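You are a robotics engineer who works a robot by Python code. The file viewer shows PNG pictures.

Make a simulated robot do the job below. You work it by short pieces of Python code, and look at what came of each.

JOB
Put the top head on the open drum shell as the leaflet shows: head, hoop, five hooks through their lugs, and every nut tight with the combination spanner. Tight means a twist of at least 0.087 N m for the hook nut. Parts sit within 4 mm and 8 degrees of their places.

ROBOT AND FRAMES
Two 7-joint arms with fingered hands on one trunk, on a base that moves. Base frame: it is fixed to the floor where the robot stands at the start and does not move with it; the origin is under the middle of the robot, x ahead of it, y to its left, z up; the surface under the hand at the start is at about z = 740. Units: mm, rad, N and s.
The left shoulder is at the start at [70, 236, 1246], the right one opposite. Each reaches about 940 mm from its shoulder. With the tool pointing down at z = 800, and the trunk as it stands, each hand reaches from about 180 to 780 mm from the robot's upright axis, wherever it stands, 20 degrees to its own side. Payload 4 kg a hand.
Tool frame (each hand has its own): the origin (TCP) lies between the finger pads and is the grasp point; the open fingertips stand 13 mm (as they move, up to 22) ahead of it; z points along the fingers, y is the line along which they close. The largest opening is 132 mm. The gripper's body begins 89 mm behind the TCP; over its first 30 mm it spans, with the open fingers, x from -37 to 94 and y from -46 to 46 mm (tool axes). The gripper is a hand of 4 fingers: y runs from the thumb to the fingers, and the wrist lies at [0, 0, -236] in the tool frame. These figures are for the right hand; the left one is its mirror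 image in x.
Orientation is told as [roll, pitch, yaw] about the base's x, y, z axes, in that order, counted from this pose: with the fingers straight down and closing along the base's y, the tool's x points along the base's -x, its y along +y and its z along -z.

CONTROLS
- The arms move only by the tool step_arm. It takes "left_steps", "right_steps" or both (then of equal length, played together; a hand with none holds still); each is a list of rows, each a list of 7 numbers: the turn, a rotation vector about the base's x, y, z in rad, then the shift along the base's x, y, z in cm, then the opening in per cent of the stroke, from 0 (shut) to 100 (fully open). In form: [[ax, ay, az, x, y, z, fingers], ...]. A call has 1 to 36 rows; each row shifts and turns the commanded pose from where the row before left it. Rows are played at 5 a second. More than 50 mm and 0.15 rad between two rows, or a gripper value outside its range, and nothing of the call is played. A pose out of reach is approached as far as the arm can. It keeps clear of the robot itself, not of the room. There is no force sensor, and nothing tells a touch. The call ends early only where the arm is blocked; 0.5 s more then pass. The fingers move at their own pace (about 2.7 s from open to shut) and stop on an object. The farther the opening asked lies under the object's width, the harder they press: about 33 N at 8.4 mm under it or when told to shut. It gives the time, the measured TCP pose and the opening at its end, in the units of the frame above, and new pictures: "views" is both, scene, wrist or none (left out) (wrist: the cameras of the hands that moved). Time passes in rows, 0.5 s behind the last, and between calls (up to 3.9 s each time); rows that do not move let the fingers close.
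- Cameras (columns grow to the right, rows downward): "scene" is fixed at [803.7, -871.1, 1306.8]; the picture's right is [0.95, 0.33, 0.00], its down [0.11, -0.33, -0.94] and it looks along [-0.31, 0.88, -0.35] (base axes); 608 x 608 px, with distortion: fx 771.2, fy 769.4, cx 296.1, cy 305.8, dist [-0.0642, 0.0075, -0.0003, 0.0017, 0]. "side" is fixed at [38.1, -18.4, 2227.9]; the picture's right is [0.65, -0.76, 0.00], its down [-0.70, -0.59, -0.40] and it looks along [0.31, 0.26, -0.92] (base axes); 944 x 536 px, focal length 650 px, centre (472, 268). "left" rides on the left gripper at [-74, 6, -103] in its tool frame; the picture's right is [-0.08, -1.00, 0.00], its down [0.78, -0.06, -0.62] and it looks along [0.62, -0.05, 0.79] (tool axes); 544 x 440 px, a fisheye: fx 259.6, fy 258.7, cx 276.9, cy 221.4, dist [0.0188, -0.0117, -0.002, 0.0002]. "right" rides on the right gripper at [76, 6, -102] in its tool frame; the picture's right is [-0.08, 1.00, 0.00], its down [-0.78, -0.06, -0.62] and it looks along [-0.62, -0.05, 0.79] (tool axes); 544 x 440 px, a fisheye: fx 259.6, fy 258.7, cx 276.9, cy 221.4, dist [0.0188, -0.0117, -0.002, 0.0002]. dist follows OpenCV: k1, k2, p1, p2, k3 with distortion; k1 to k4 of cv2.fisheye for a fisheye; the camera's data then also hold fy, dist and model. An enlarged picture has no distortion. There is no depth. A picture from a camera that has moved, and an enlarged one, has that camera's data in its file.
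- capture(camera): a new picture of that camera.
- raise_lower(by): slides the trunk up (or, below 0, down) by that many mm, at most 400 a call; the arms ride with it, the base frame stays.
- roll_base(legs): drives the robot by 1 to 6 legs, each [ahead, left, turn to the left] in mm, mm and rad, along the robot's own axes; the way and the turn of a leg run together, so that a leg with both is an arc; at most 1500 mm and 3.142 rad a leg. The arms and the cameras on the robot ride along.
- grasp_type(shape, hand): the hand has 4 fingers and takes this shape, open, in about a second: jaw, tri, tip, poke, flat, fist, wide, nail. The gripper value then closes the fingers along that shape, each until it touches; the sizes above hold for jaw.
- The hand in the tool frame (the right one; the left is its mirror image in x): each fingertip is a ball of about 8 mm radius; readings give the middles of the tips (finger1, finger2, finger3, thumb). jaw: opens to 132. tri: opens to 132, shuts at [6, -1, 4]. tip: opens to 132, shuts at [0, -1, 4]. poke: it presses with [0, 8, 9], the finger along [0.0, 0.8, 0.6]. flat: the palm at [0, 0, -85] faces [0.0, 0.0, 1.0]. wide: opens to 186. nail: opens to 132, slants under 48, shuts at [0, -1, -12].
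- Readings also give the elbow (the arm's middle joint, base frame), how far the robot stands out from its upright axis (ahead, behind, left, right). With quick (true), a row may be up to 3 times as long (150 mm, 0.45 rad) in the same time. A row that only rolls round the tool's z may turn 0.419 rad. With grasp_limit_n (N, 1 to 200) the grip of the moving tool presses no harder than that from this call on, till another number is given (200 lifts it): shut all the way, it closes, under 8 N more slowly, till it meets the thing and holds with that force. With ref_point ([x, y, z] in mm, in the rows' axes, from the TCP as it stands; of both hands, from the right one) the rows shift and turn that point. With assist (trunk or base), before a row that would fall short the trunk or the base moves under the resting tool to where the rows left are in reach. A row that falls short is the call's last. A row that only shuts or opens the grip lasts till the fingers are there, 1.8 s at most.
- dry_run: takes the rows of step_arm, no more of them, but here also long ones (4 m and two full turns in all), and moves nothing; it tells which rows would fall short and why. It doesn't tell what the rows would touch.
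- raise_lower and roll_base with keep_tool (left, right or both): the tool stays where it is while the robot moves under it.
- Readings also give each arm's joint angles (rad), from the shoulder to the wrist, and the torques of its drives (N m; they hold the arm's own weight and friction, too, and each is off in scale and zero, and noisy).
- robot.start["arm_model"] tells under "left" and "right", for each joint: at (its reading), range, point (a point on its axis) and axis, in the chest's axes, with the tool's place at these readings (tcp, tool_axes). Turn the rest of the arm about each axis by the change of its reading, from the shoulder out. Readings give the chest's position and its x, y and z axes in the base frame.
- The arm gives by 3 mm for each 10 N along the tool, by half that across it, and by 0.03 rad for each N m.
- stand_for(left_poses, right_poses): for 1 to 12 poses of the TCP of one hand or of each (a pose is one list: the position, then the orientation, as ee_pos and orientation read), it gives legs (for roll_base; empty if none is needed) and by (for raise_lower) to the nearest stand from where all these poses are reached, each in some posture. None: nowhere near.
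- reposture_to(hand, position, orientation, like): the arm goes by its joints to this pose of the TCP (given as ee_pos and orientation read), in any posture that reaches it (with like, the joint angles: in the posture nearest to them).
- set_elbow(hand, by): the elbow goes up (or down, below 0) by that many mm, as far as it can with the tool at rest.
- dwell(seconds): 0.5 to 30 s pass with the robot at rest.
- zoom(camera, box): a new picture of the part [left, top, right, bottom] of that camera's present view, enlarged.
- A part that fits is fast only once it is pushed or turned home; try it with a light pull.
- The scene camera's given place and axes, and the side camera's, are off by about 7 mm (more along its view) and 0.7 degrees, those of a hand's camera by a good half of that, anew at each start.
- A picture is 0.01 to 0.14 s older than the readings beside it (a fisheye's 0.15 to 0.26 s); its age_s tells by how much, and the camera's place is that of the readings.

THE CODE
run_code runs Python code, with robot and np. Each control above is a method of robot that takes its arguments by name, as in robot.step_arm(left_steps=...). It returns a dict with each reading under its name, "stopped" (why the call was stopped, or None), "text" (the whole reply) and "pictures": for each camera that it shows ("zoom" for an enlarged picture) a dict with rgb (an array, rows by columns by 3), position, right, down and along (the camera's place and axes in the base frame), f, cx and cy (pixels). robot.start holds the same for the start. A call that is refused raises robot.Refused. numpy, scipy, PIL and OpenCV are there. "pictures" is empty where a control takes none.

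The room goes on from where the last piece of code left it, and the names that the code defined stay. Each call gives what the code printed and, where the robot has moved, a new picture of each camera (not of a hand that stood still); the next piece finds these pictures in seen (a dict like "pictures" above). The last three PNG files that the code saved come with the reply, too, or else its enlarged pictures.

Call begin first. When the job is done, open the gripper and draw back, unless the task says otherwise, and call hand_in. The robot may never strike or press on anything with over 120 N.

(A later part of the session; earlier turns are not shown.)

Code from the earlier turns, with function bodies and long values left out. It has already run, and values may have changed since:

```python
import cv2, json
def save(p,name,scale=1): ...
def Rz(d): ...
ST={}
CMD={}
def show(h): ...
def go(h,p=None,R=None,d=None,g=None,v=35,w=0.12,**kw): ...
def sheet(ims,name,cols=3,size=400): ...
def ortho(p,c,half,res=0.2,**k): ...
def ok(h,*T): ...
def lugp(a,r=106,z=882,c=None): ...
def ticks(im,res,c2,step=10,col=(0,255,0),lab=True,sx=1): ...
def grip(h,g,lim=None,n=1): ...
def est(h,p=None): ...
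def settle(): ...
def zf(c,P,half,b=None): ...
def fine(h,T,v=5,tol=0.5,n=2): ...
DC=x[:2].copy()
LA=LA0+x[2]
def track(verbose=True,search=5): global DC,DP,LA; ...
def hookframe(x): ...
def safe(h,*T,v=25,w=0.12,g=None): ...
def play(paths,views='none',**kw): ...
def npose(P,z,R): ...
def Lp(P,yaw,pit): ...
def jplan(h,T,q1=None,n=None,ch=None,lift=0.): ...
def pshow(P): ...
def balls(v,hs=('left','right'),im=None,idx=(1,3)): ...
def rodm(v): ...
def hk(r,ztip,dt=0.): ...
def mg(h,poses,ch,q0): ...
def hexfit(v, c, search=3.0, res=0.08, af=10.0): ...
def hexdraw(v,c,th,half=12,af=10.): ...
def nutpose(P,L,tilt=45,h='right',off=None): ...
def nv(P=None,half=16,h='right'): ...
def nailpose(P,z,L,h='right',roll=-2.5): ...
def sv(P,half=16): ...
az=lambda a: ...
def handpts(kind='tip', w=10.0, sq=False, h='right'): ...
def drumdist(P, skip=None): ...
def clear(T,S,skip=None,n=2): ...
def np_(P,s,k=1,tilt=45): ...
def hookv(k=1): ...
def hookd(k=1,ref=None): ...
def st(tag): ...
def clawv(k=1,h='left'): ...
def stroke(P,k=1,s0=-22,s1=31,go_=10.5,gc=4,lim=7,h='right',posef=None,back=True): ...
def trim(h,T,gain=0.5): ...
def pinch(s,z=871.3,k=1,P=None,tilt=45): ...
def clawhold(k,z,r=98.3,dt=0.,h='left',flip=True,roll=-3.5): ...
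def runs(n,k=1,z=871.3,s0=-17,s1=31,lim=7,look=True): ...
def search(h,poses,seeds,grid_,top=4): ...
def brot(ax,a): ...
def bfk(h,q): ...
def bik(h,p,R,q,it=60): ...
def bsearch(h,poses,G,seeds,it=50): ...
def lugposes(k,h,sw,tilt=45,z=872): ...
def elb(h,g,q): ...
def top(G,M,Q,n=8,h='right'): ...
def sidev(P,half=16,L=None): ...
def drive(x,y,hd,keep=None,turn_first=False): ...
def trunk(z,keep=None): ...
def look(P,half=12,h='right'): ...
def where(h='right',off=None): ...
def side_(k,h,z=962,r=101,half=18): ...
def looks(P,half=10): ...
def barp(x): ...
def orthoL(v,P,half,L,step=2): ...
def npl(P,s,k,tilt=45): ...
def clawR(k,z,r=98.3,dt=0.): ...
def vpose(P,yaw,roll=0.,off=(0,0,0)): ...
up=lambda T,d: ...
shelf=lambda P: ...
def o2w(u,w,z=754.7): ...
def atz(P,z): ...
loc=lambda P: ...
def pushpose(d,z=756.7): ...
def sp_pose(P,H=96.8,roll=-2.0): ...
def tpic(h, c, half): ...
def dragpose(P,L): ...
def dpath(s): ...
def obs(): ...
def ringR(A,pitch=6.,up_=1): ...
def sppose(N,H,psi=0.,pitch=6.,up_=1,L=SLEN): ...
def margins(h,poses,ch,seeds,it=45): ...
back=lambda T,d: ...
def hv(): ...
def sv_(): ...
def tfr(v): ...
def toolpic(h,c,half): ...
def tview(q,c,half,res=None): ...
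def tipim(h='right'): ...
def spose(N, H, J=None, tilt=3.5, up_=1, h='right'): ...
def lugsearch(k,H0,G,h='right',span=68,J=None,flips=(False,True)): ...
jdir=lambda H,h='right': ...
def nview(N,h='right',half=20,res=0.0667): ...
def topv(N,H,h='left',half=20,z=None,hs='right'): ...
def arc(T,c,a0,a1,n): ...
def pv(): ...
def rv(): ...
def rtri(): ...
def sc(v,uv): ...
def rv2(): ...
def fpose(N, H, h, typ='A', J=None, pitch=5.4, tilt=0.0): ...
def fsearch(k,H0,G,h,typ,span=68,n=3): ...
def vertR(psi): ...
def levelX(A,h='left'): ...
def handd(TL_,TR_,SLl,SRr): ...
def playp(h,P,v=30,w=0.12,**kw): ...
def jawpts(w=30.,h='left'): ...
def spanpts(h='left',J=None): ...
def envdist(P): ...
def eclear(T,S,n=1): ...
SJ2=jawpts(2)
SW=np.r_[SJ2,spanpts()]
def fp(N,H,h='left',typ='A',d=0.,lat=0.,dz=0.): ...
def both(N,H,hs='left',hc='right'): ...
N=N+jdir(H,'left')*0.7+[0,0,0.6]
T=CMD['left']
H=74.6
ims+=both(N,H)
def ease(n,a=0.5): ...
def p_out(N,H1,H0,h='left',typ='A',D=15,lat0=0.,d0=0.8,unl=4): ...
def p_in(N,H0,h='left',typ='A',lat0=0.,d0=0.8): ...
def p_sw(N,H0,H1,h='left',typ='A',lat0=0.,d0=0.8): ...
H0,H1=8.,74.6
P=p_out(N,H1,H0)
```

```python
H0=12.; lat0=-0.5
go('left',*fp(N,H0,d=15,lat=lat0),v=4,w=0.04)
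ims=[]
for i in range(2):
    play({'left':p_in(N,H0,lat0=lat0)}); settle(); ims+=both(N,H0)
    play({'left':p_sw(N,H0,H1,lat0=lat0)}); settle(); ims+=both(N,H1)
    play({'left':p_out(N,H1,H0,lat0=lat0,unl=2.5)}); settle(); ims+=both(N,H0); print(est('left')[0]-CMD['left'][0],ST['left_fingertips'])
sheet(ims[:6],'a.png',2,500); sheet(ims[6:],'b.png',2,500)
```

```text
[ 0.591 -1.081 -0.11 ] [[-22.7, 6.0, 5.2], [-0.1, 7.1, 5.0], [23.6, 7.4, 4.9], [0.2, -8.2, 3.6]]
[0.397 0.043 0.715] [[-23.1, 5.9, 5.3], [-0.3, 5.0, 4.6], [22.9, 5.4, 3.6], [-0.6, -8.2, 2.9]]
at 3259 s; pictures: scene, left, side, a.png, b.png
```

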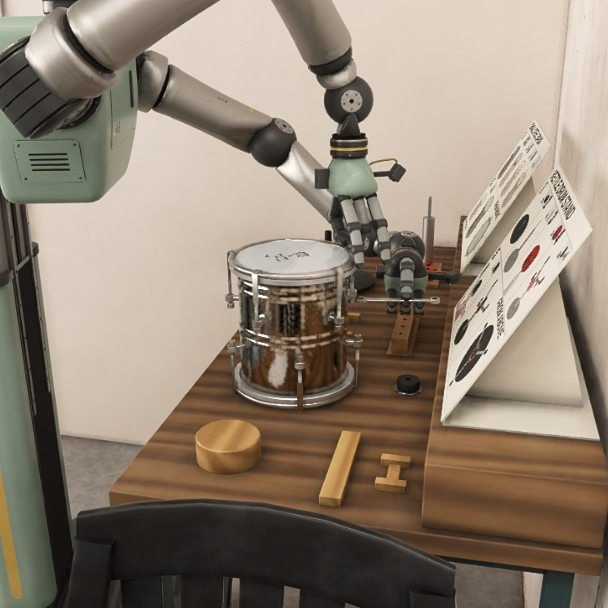

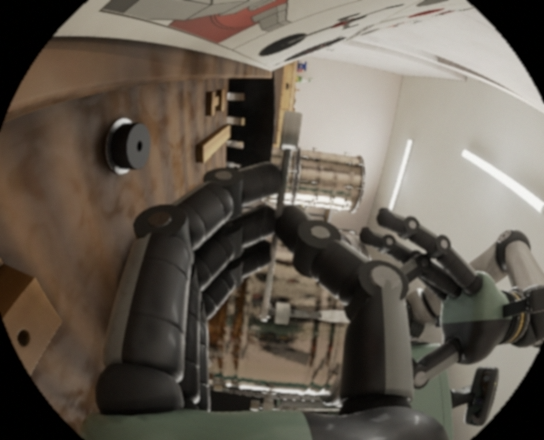

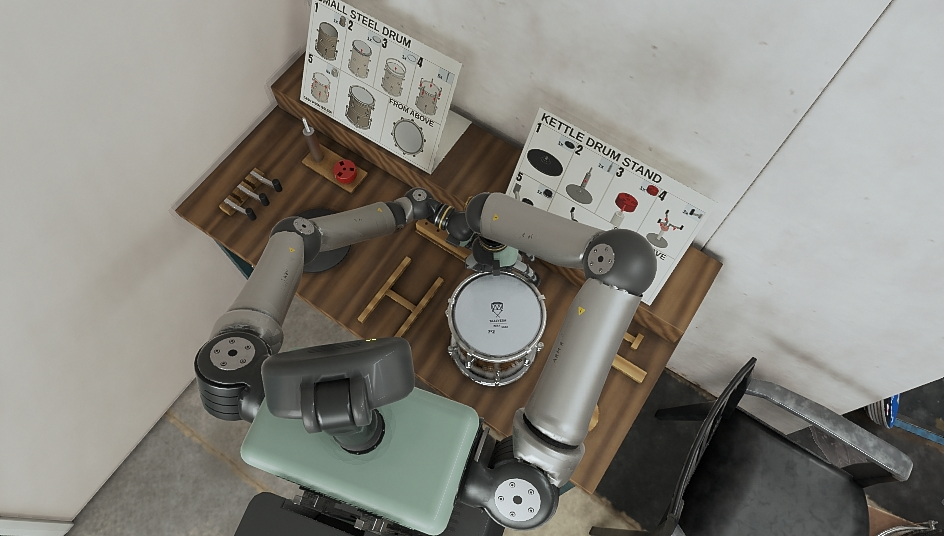

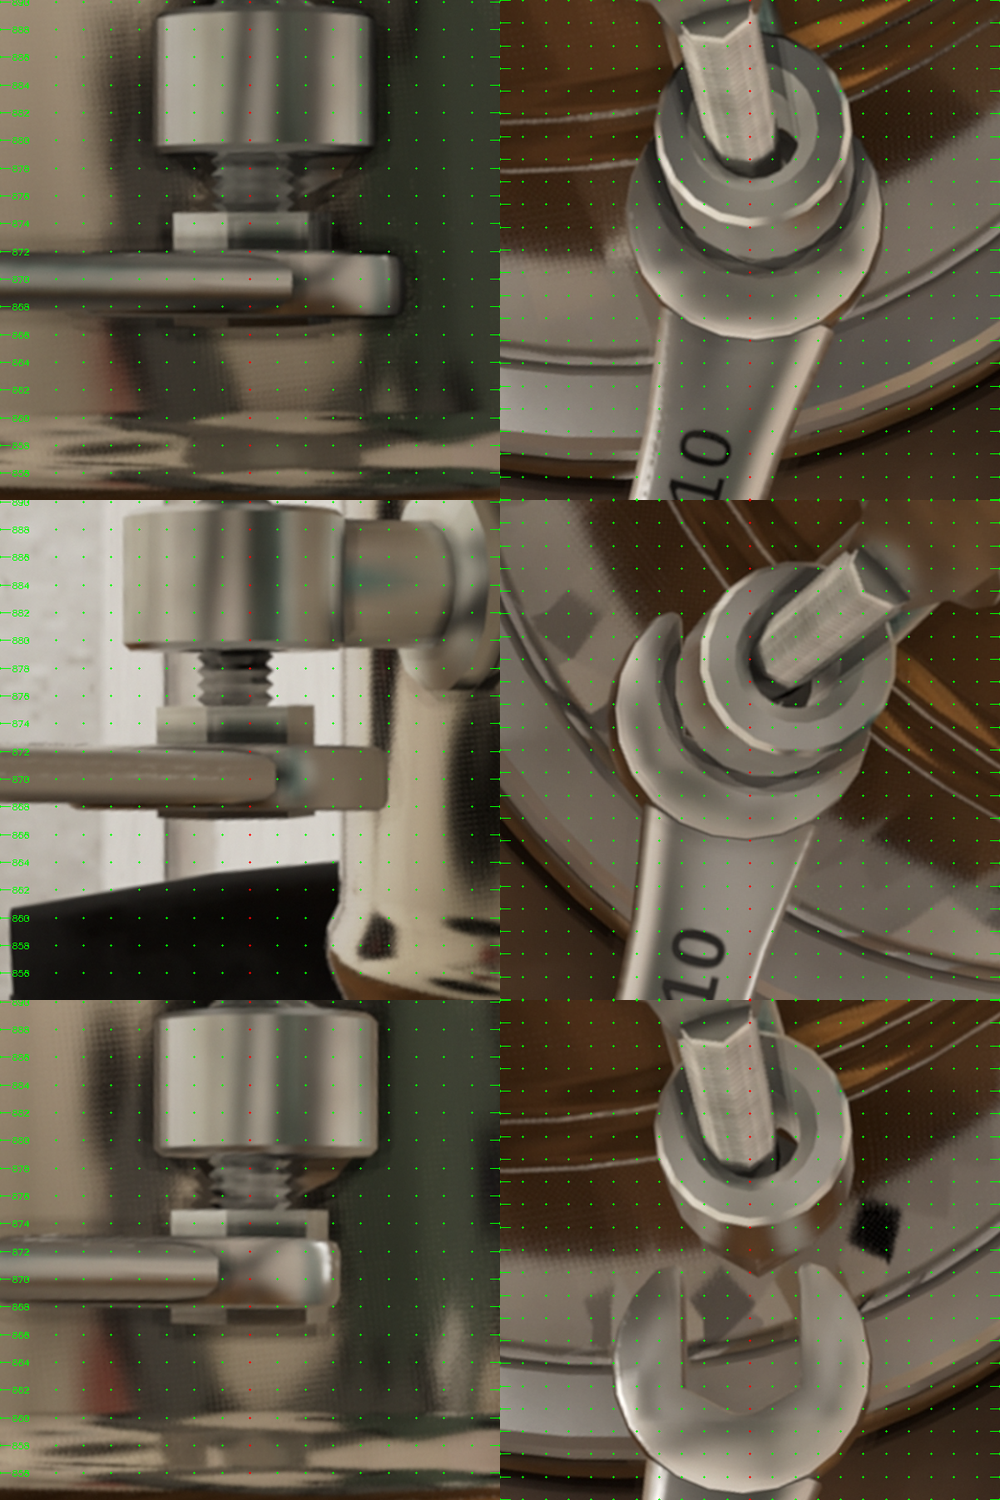

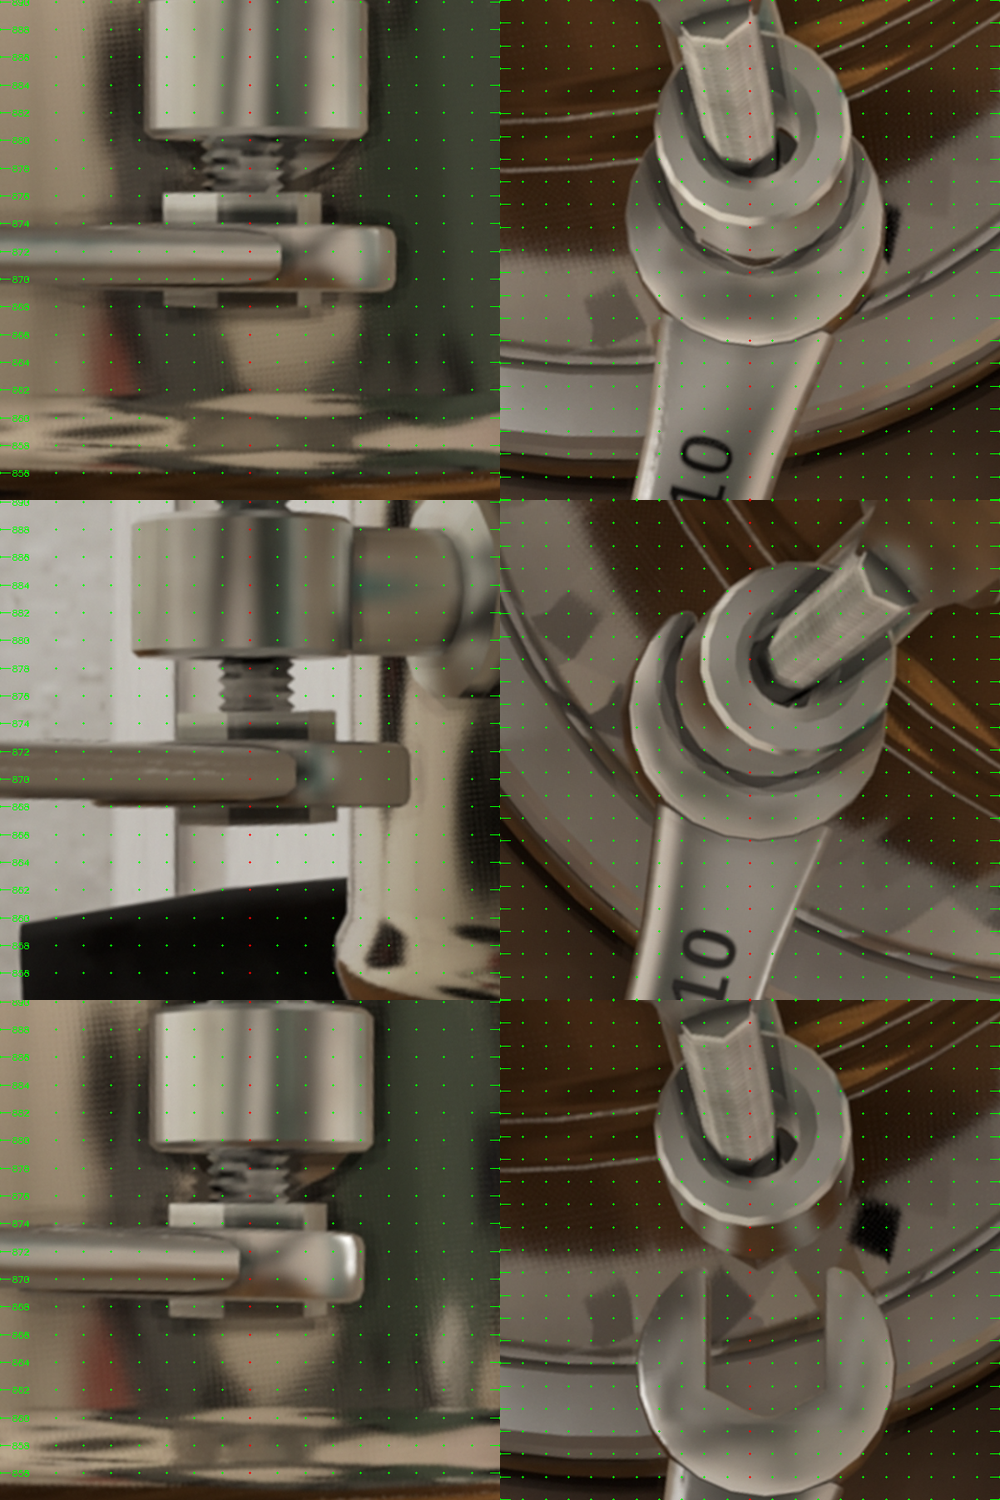

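```python
t,R=est('left'); c=t+R@[0,-1,4.5]; print(ST['left_grip_width'],ST['left_fingertips'])
vr=zf('right',c,60); vs=zf('scene',c,60); vl=zf('left',c,45)
save(ticks(ortho(vr,c,50,0.125,ex=R[:,0],ey=-R[:,2]),0.125,0,5,lab=False),'a.png'); save(vs,'b.png'); save(vl,'c.png')
```

```text
0.2 [[-23.1, 5.9, 5.3], [-0.3, 5.0, 4.6], [22.9, 5.4, 3.6], [-0.6, -8.2, 2.9]]
at 3259 s; pictures: a.png, b.png, c.png
```

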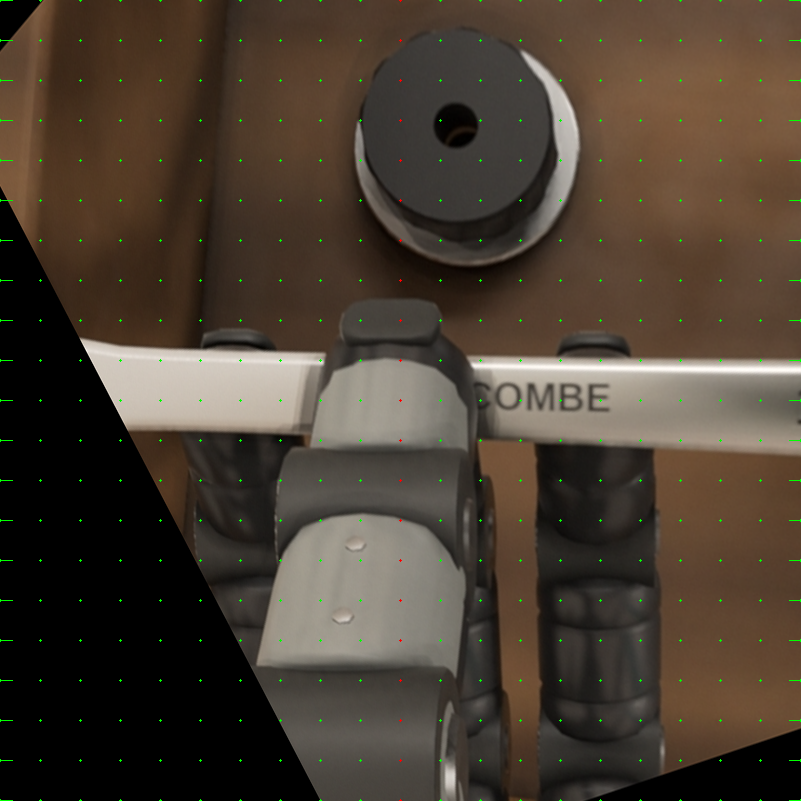

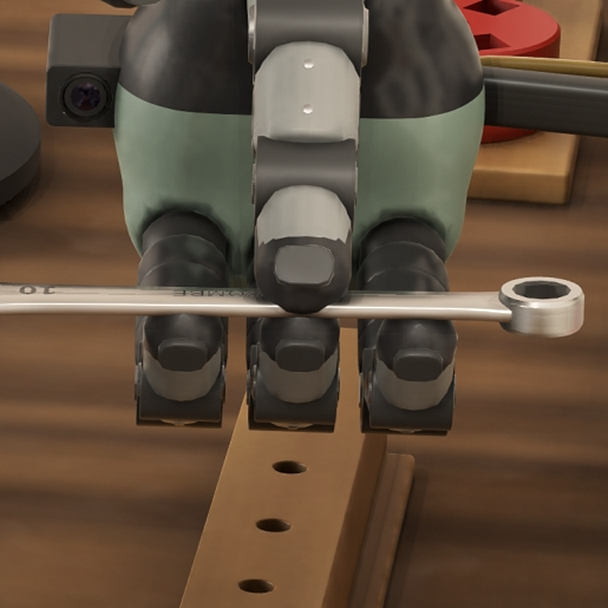

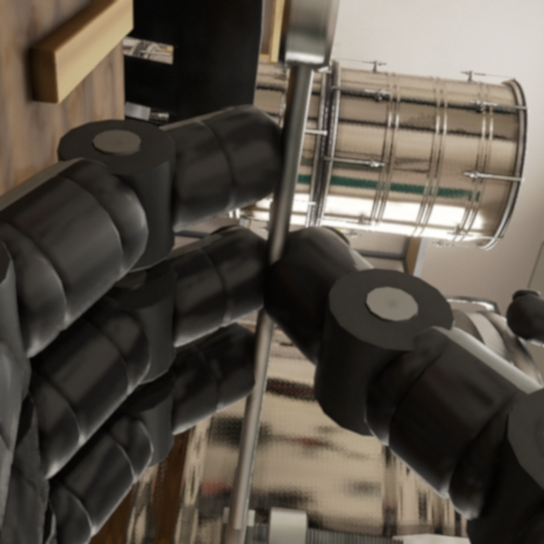

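```python
from scipy.ndimage import gaussian_filter,map_coordinates
def outline():
    L=[[(-8.2,10.3),(-10,7.3),(-11,4.4),(-11.2,1.5),(-10.75,-1.8),(-9.3,-4.8),(-7.45,-6.45),(-5.8,-6.8)],[(-5.2,-6.2),(-5.2,3.7),(0,6.1)]]
    L+=[[(-u,v) for u,v in l] for l in L]; P=[];Nn=[]
    for l in L:
        for a,b in zip(l[:-1],l[1:]):
            a=np.array(a,float);b=np.array(b,float); n=max(1,int(np.linalg.norm(b-a)/0.5)); t=(b-a)/np.linalg.norm(b-a)
            for s in (np.arange(n)+0.5)/n: P.append(a+(b-a)*s); Nn.append([-t[1],t[0]])
    return np.array(P),np.array(Nn)
OP,ON=outline()
def jawfit(v,N,H,hs='left',D=15.,z=None,srch=4.5):
    j=jdir(H,hs); ex=Rz(-90)@j; c=N-j*6; c=c.copy(); c[2]=N[2]+1.2 if z is None else z; res=0.08; half=24
    im=ortho(v,c,half,res,ex=ex,ey=-j); I=im.astype(float); n=I.shape[0]; c0=(n-1)/2
    gx=np.stack([gaussian_filter(I[...,k],1.6,order=(0,1)) for k in range(3)],-1); gy=np.stack([gaussian_filter(I[...,k],1.6,order=(1,0)) for k in range(3)],-1)
    best=(-1,)
    def sc(U,Vv,a):
        Rm=Rz(a)[:2,:2]; P=OP@Rm.T; Nn=ON@Rm.T
        X=c0+(P[:,0][None]+U[:,None])/res; Y=c0+(P[:,1][None]+(D-6)+Vv[:,None])/res
        xi=np.clip(np.round(X).astype(int),0,n-1); yi=np.clip(np.round(Y).astype(int),0,n-1)
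        g=np.linalg.norm(gx[yi,xi]*Nn[None,:,0,None]+gy[yi,xi]*Nn[None,:,1,None],axis=-1); t=np.linalg.norm(gx[yi,xi]*Nn[None,:,1,None]-gy[yi,xi]*Nn[None,:,0,None],axis=-1)
        return (np.sqrt(g)-np.sqrt(t)).mean(1)
    U,Vv=[x.ravel() for x in np.meshgrid(np.arange(-srch,srch+.01,0.16),np.arange(-srch,srch+.01,0.24))]
    for a in (-6,-4,-2,0,2,4,6):
        s=sc(U,Vv,a); i=s.argmax()
        if s[i]>best[0]: best=(s[i],U[i],Vv[i],a)
    U,Vv=[x.ravel() for x in np.meshgrid(best[1]+np.arange(-.3,.31,0.06),best[2]+np.arange(-.4,.41,0.08))]; a0=best[3]
    for a in a0+np.arange(-1.5,1.6,0.5):
        s=sc(U,Vv,a); i=s.argmax()
        if s[i]>=best[0]: best=(s[i],U[i],Vv[i],a)
    s,u,w,a=best; im=im.copy()
    for p in OP@Rz(a)[:2,:2].T: cv2.circle(im,(int(round(c0+(p[0]+u)/res)),int(round(c0+(p[1]+D-6+w)/res))),1,(0,255,0),-1)
    cv2.drawMarker(im,(int(c0),int(c0-6/res)),(255,0,0),0,14)
    return dict(lat=-u,dep=w,ang=-a,s=s,im=im)   # lat, dep: where the jaws are against where they are told (dep>0: farther out)
v=zf('right',N-jdir(H0,'left')*6,30); f=jawfit(v,N,H0); print({k:round(float(x),2) for k,x in f.items() if k!='im'}); save(f['im'],'a.png')
print([k for k in ST if 'torq' in k],ST.get('left_joint torques'))
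```

```text
{'lat': -1.32, 'dep': -0.66, 'ang': -1.0, 's': 2.37}
['left_joint torques', 'right_joint torques'] [21.94, 0.07, 7.07, 0.38, 1.49, 0.24, -0.24]
at 3259 s; pictures: a.png
```

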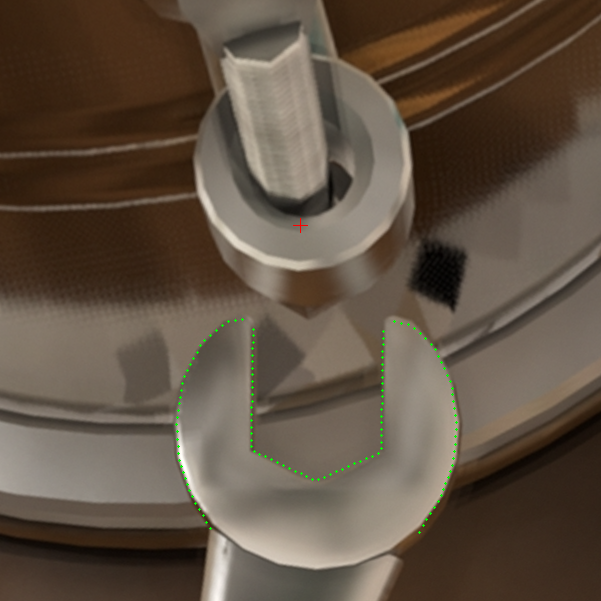

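```python
W=dict(N=N.copy(),H0=12.,H1=74.6,lat0=lat0,dd=0.,hs='left',hc='right',typ='A',n=2,dref=-0.4,unl=2.5,dz=1/6)
def aim(W,tol=0.45,maxit=3,lim=3.0):
    hs,typ=W['hs'],W['typ']
    for it in range(maxit):
        v=zf(W['hc'],W['N']-jdir(W['H0'],hs)*6,30); f=jawfit(v,W['N'],W['H0'],hs); W['f']=f
        if f['s']<1.2 or abs(f['lat'])>lim or abs(f['ang'])>6 or abs(f['dep']-W['dref'])>2.5:
            save(f['im'],'c.png'); raise RuntimeError('aim off: %s'%{k:round(float(x),2) for k,x in f.items() if k!='im'})
        if abs(f['lat'])<=tol: return f
        W['lat0']-=f['lat']*0.9
        if abs(f['lat'])<1.2: return f
        play({hs:[fp(W['N'],W['H0'],hs,typ,d=15,lat=W['lat0'])]})
    return f
def stroke(W,pic=False,out=True):
    hs,typ=W['hs'],W['typ']; f=aim(W); N=W['N']; d0=0.8-np.clip(f['dep']-W['dref'],-1,1)*0.6
    play({hs:[fp(N,W['H0'],hs,typ,d=15,lat=W['lat0'])]+p_in(N,W['H0'],hs,typ,W['lat0'],d0)+p_sw(N,W['H0'],W['H1'],hs,typ,W['lat0'],d0)})
    im=None
    if pic: im=nview(N,hs,half=14,res=0.07)[1]
    tq=ST[hs+'_joint torques']
    W['N']=N=N+[0,0,W['dz']]; W['n']+=1
    if out: play({hs:p_out(N,W['H1'],W['H0'],hs,typ,lat0=W['lat0'],d0=d0,unl=W['unl'])})
    ft=np.array(ST[hs+'_fingertips'])
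    print(W['n'],'lat %.2f dep %.2f ang %.1f s %.1f lat0 %.2f'%(f['lat'],f['dep'],f['ang'],f['s'],W['lat0']),'fy',ft[:,1],'fz',ft[:,2],'tq',tq[3:],round(ST['time_s']))
    return im
ims=[stroke(W,pic=(i%2==1)) for i in range(8)]
sheet(ims+[clawv(3,'right'),W['f']['im']],'a.png',3,400)
```

```text
3 lat 0.40 dep 0.22 ang 0.5 s 2.3 lat0 0.69 fy [ 4.3  5.   5.1 -5. ] fz [4.2 4.6 4.9 1.9] tq [5.48, 0.83, 1.4, -0.24] 3267
Traceback (most recent call last):
  File "code439", line 24, in <module>
    ims=[stroke(W,pic=(i%2==1)) for i in range(8)]
         ~~~~~~^^^^^^^^^^^^^^^^
  File "code439", line 14, in stroke
    hs,typ=W['hs'],W['typ']; f=aim(W); N=W['N']; d0=0.8-np.clip(f['dep']-W['dref'],-1,1)*0.6
                               ~~~^^^
  File "code439", line 7, in aim
    save(f['im'],'c.png'); raise RuntimeError('aim off: %s'%{k:round(float(x),2) for k,x in f.items() if k!='im'})
                           ^^^^^^^^^^^^^^^^^^^^^^^^^^^^^^^^^^^^^^^^^^^^^^^^^^^^^^^^^^^^^^^^^^^^^^^^^^^^^^^^^^^^^^^
RuntimeError: aim off: {'lat': -1.62, 'dep': 4.78, 'ang': -4.5, 's': 1.35}
at 3267 s; pictures: scene, side, c.png
```

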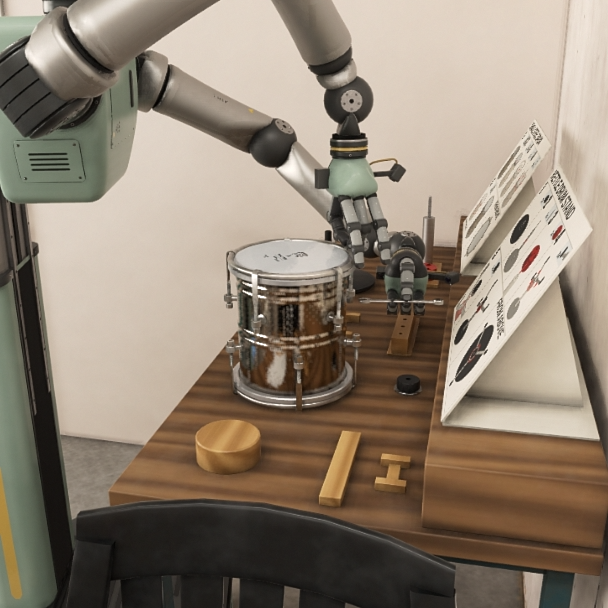

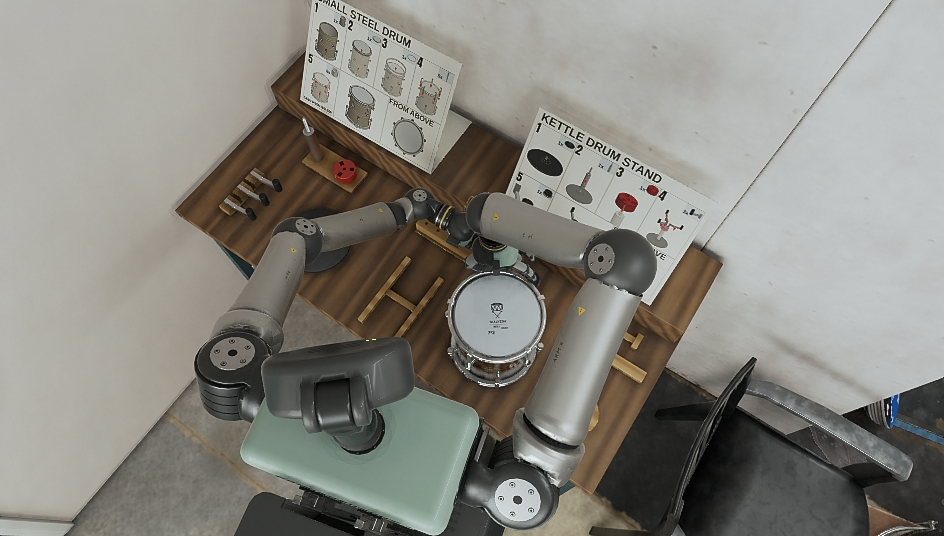

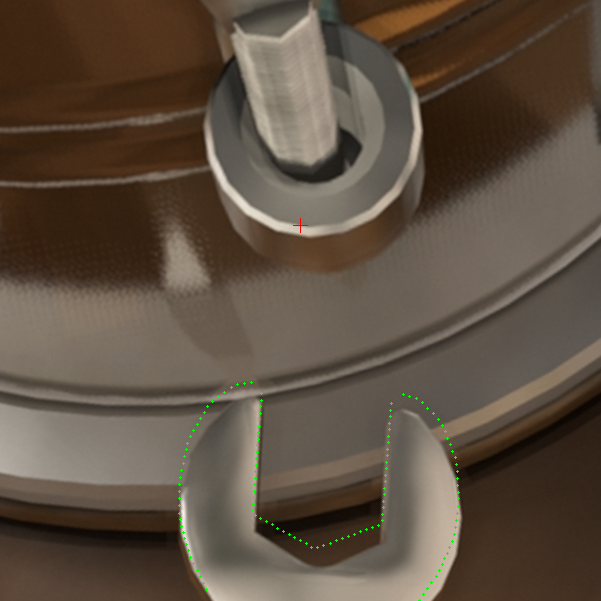

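```python
t,R=est('left'); c=t+R@[0,-1,4.5]; print(ST['left_grip_width'],ST['left_fingertips'],ST['right_grip_width'],ST['right_fingertips']); show('right')
try: track()
except Exception as e: print(e)
vr=zf('right',c,60); vs=zf('scene',c,60); vl=zf('left',c,45)
sheet([ticks(ortho(vr,c,50,0.125,ex=R[:,0],ey=-R[:,2]),0.125,0,5,lab=False),vs,vl,nview(W['N'],'left',half=18,res=0.06)[1]],'a.png',2,600)
sheet([clawv(3,'right'),zf('scene',[*DC,920],130)],'b.png',2,600)
```

```text
0.2 [[-23.3, 4.3, 4.2], [-0.3, 5.0, 4.6], [23.0, 5.8, 3.7], [-0.5, -5.0, 1.9]] 1.8 [[22.3, 76.8, 4.2], [0.1, 7.3, -10.8], [-22.6, 77.6, 4.5], [-0.1, -13.4, -12.1]]
right pos [490.1 293.4 962.6] ori [   2.865    0.057 -137.567] w 1.8 err [-0.148 -0.187  0.6  ] [ 0.138  0.049 -0.071] q [ 2.18   0.166 -2.255  1.852 -0.923  0.414 -1.916]
drum [414.175 227.734   1.009] change [-2.012 -1.174  0.454] res 0.03 [0.8, 0.85, 0.95]
at 3267 s; pictures: a.png, b.png
```

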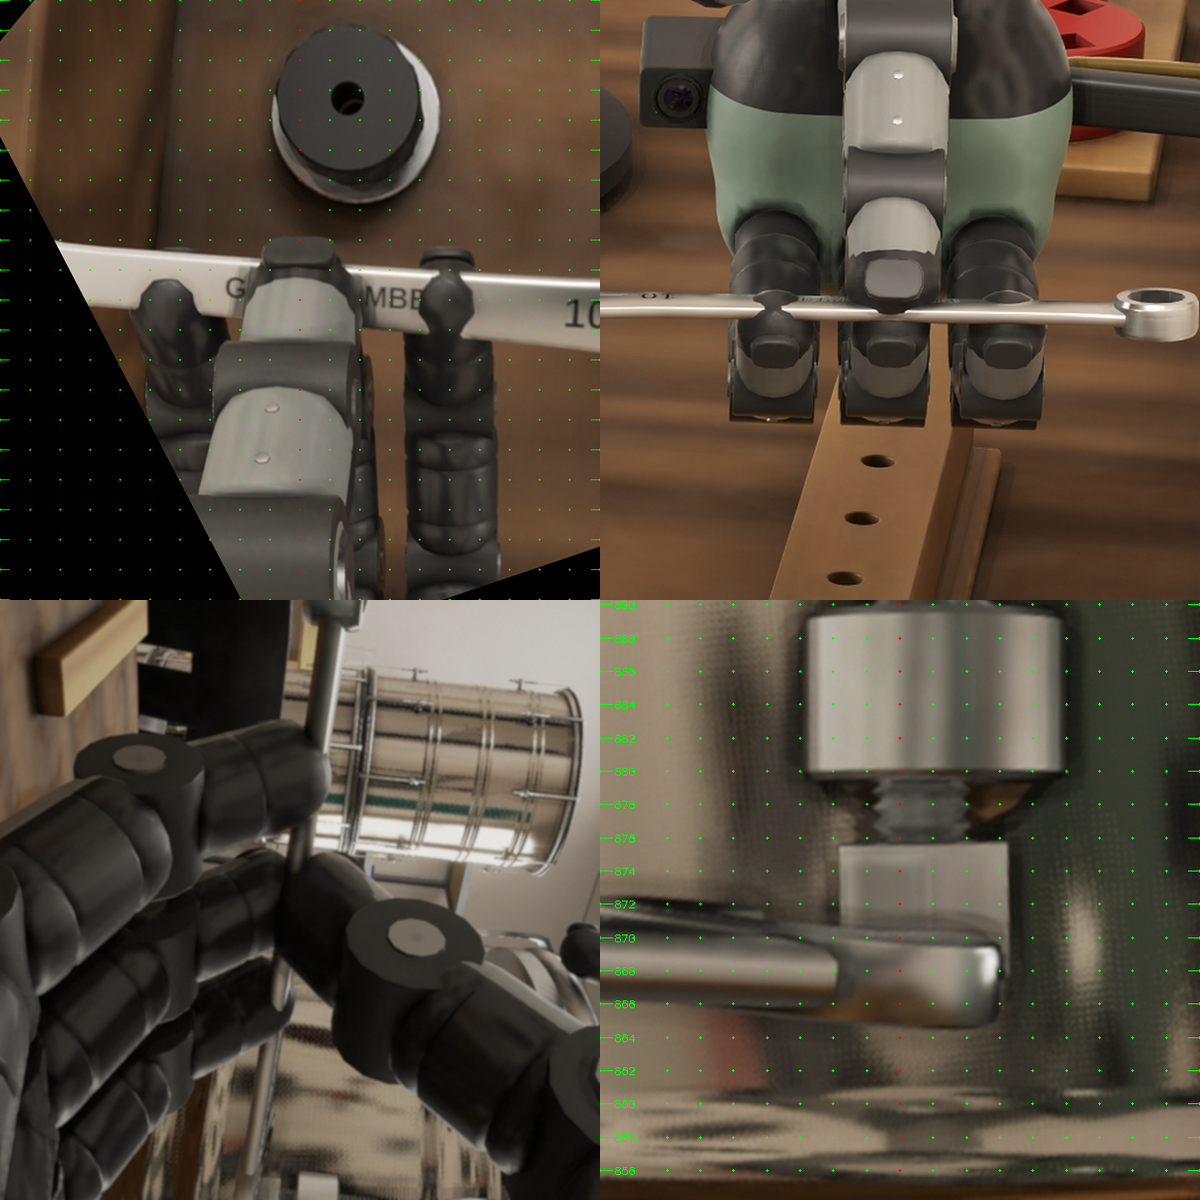

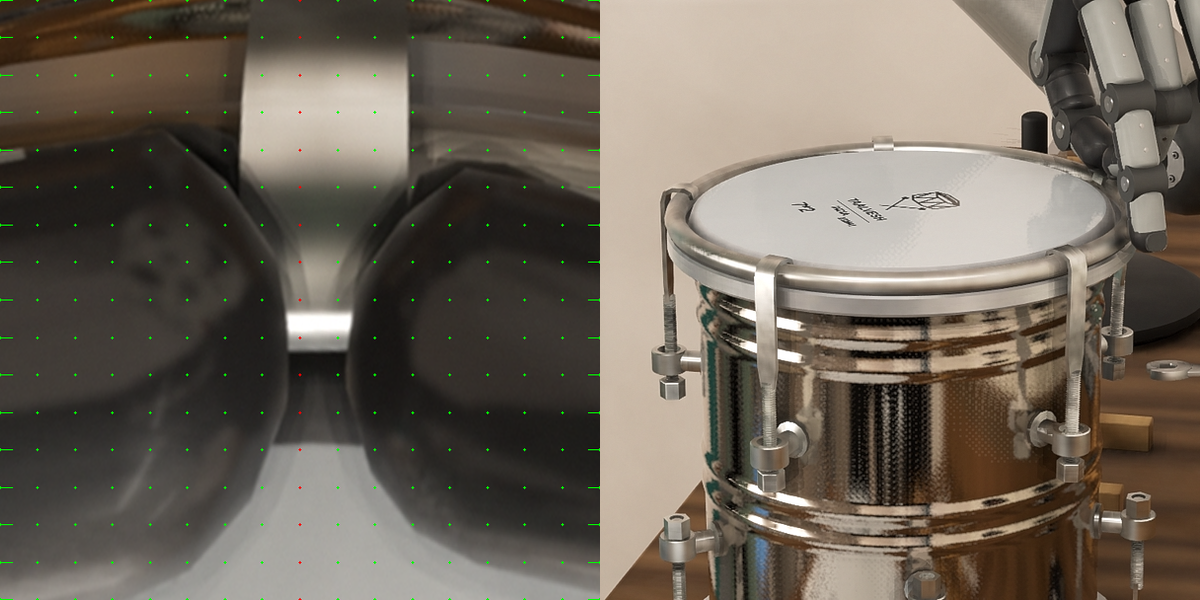

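```python
def ftp(h='left'):
    ft=np.array(ST[h+'_fingertips']); print(h,'w',ST[h+'_grip_width'],'fy',ft[:,1],'fz',ft[:,2],'fx',ft[:,0])
ftp()
r=grip('left',0,lim=9,n=3); ftp(); print(r['text'][:1500])
t,R=est('left'); c=t+R@[0,-1,4.5]
vr=zf('right',c,60); vs=zf('scene',c,60); vl=zf('left',c,45)
sheet([ticks(ortho(vr,c,50,0.125,ex=R[:,0],ey=-R[:,2]),0.125,0,5,lab=False),vs,vl],'a.png',3,450)
```

```text
left w 0.2 fy [ 4.3  5.   5.8 -5. ] fz [4.2 4.6 3.7 1.9] fx [-23.3  -0.3  23.   -0.5]
left w 0.2 fy [ 4.5  5.   5.5 -7. ] fz [5.6 4.6 4.7 2.6] fx [-23.3  -0.3  22.4  -0.1]
time_s: 3268.2
left_ee_pos: [582.2, 328.4, 872.4]
left_orientation: [-1.499, -0.005, 0.211]
left_grip_width: 0.2
left_shape: jaw
left_fingertips: [[-23.3, 4.5, 5.6], [-0.3, 5.0, 4.6], [22.4, 5.5, 4.7], [-0.1, -7.0, 2.6]]
left_joint angles: [1.122, 0.319, -1.99, 0.852, 0.564, 1.082, -1.689]
left_joint torques: [21.46, -0.17, 6.93, -0.46, 1.46, 0.31, -0.24]
left_elbow: [236.9, 604.7, 1081.4]
right_ee_pos: [490.1, 293.4, 962.6]
right_orientation: [0.05, 0.001, -2.401]
right_grip_width: 1.8
right_shape: nail
right_fingertips: [[22.3, 76.8, 4.2], [0.1, 7.3, -10.8], [-22.6, 77.6, 4.5], [-0.1, -13.4, -12.1]]
right_joint angles: [2.182, 0.166, -2.255, 1.852, -0.923, 0.414, -1.916]
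right_joint torques: [17.5, 1.5, 5.5, -5.28, 0.03, -0.09, -0.14]
right_elbow: [438.3, 51.2, 1419.8]
left joints allow a turn about the tool's z of: [1.92, -6.109]
trunk travel left (down, up): [-719.0, 221.0]
robot x, y, heading: [4.3, 171.7, 0.352]
stands out: [713.0, 288.0, 399.0, 339.0]
chest position: [6.4, 178.6, 1238.4]
chest axes: [[0.9368, 0.3499, -0.004], [-0.3499, 0.9368, -0.0004], [0.0036, 0.0018, 1.0]]
at 3269 s; pictures: scene, side, a.png
```

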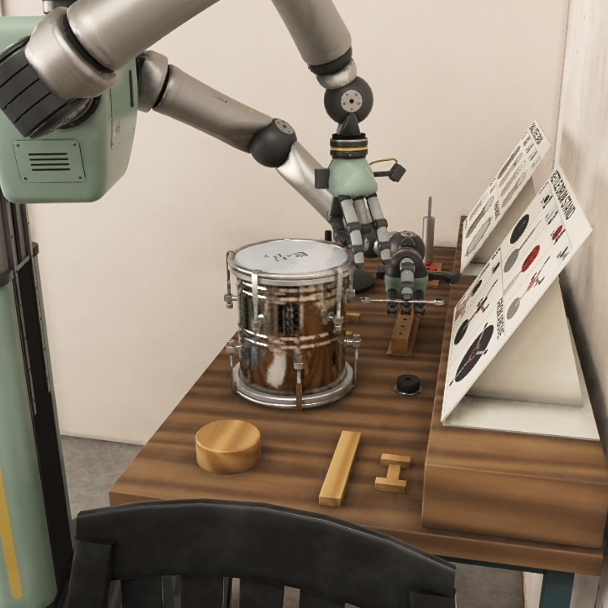

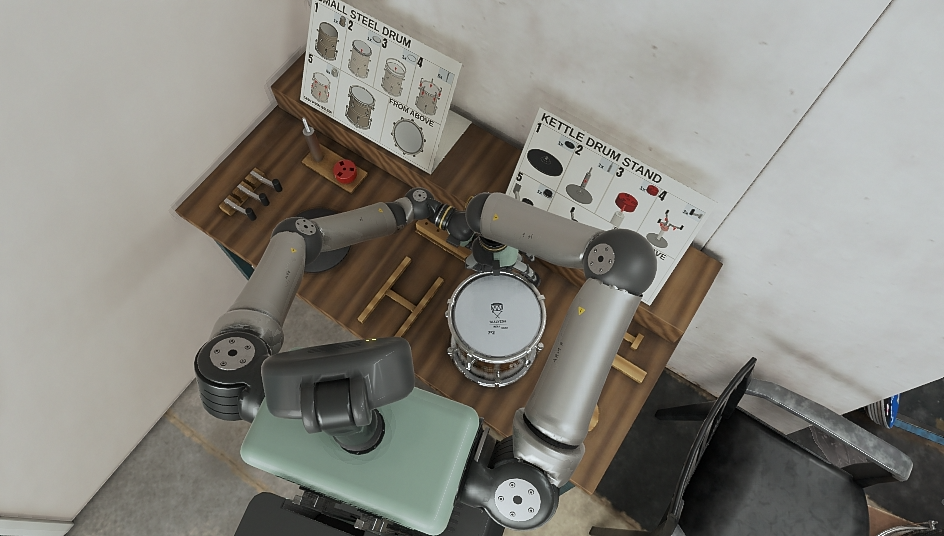

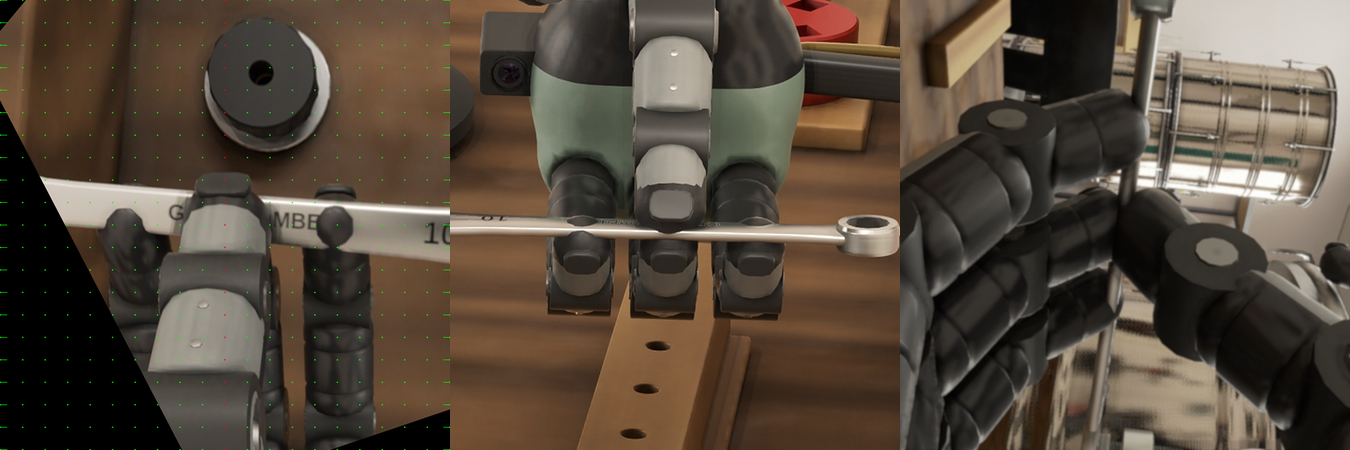

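```python
def gview(h='left',hc='right'):
    t,R=est(h); c=t+R@[0,-1,4.5]; sg=1 if h=='left' else -1
    vr=zf(hc,c,60); vs=zf('scene',c,60); vl=zf(h,c,45)
    return [ticks(ortho(vr,c,50,0.125,ex=R[:,0]*sg,ey=-R[:,2]),0.125,0,5,lab=False),vs,vl]
grip('left',0,lim=5,n=3); ftp(); ims=gview()
grip('left',2.6,n=3); ftp(); ims+=gview()
sheet(ims,'a.png',3,450)
```

```text
left w 0.2 fy [ 2.9  4.   5.5 -7. ] fz [4.4 3.8 4.7 3.5] fx [-23.9  -0.4  22.4  -0.4]
left w 1.9 fy [  9.    9.3   8.4 -11.1] fz [4.7 5.  4.6 3.4] fx [-22.9  -0.7  22.7  -0.2]
at 3272 s; pictures: scene, side, a.png
```

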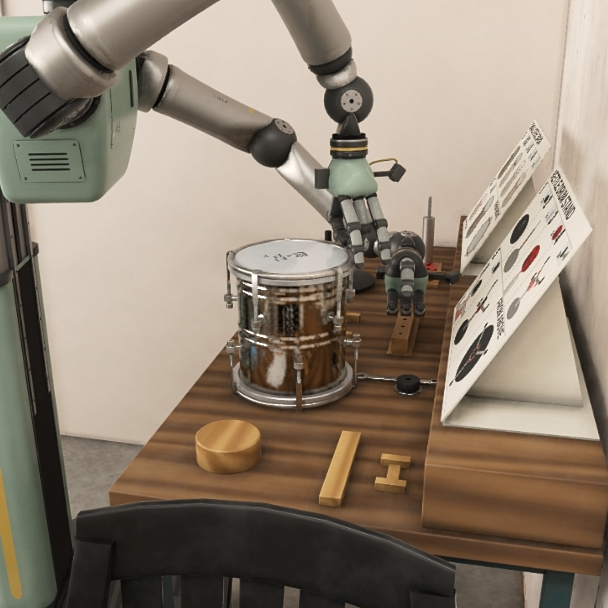

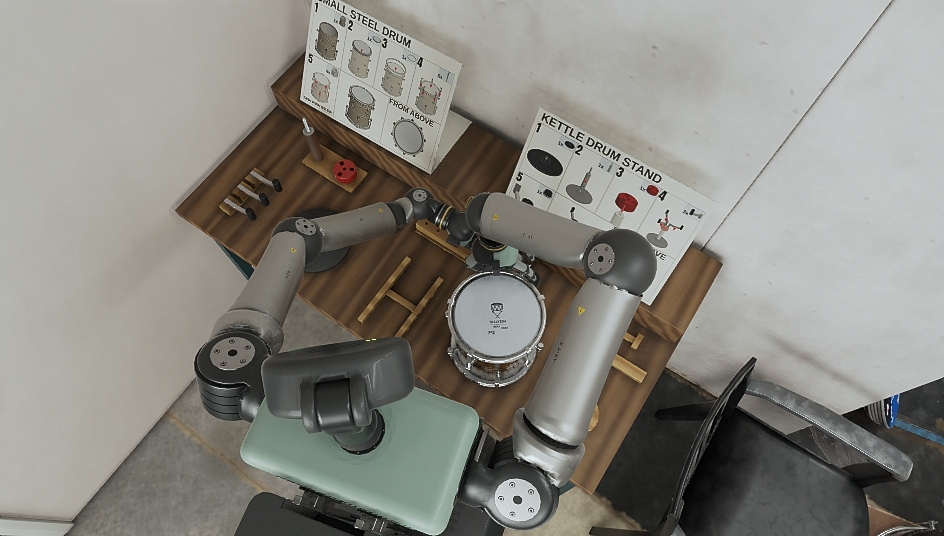

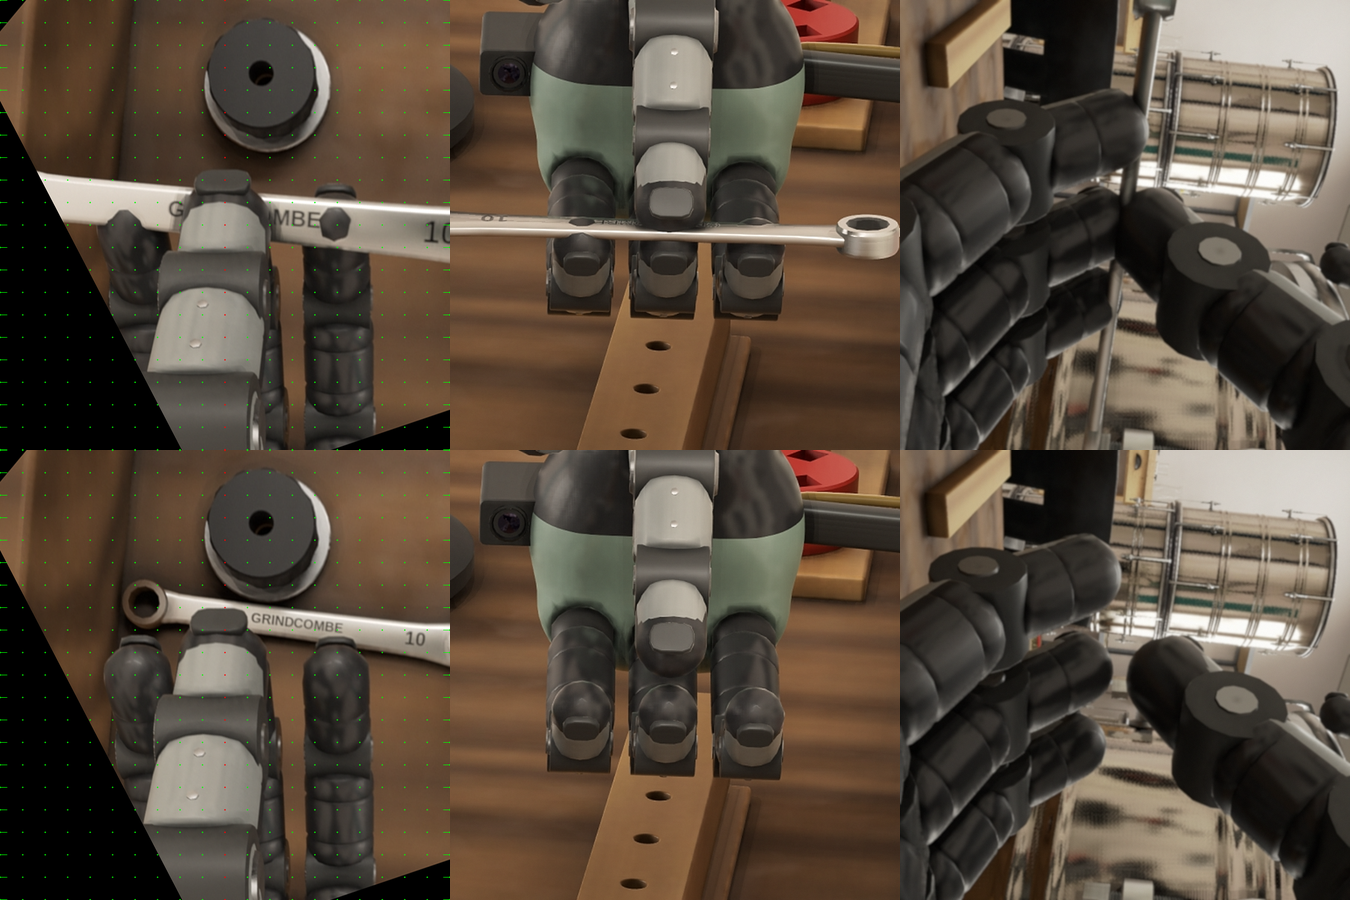

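```python
T=CMD['left']; Tn=(T[0]+[-15,90,0],T[1]); print(clear(Tn,SJ2,n=1),eclear(Tn,SJ2))
safe('left',Tn,(Tn[0]+[-60,60,150],Tn[1]))
grip('right',14,n=2); go('right',d=[0,0,25],v=8); go('right',d=[0,0,40],v=20)
a=zf('right',[580,300,745],100); save(ticks(ortho(a,[580,300,744],100,0.2),0.2,0,10,lab=False),'a.png')
save(zf('scene',[580,300,745],100),'b.png'); track(); save(clawv(3,'right'),'c.png')
```

```text
[(104.3, 'lug3', 31)] [(26.7, 'shelf', 91)]
drum [414.209 227.73    1.008] change [ 0.033 -0.004 -0.001] res 0.08 [0.78, 0.86, 0.94]
at 3280 s; pictures: scene, right, left, side, a.png, b.png, c.png
```

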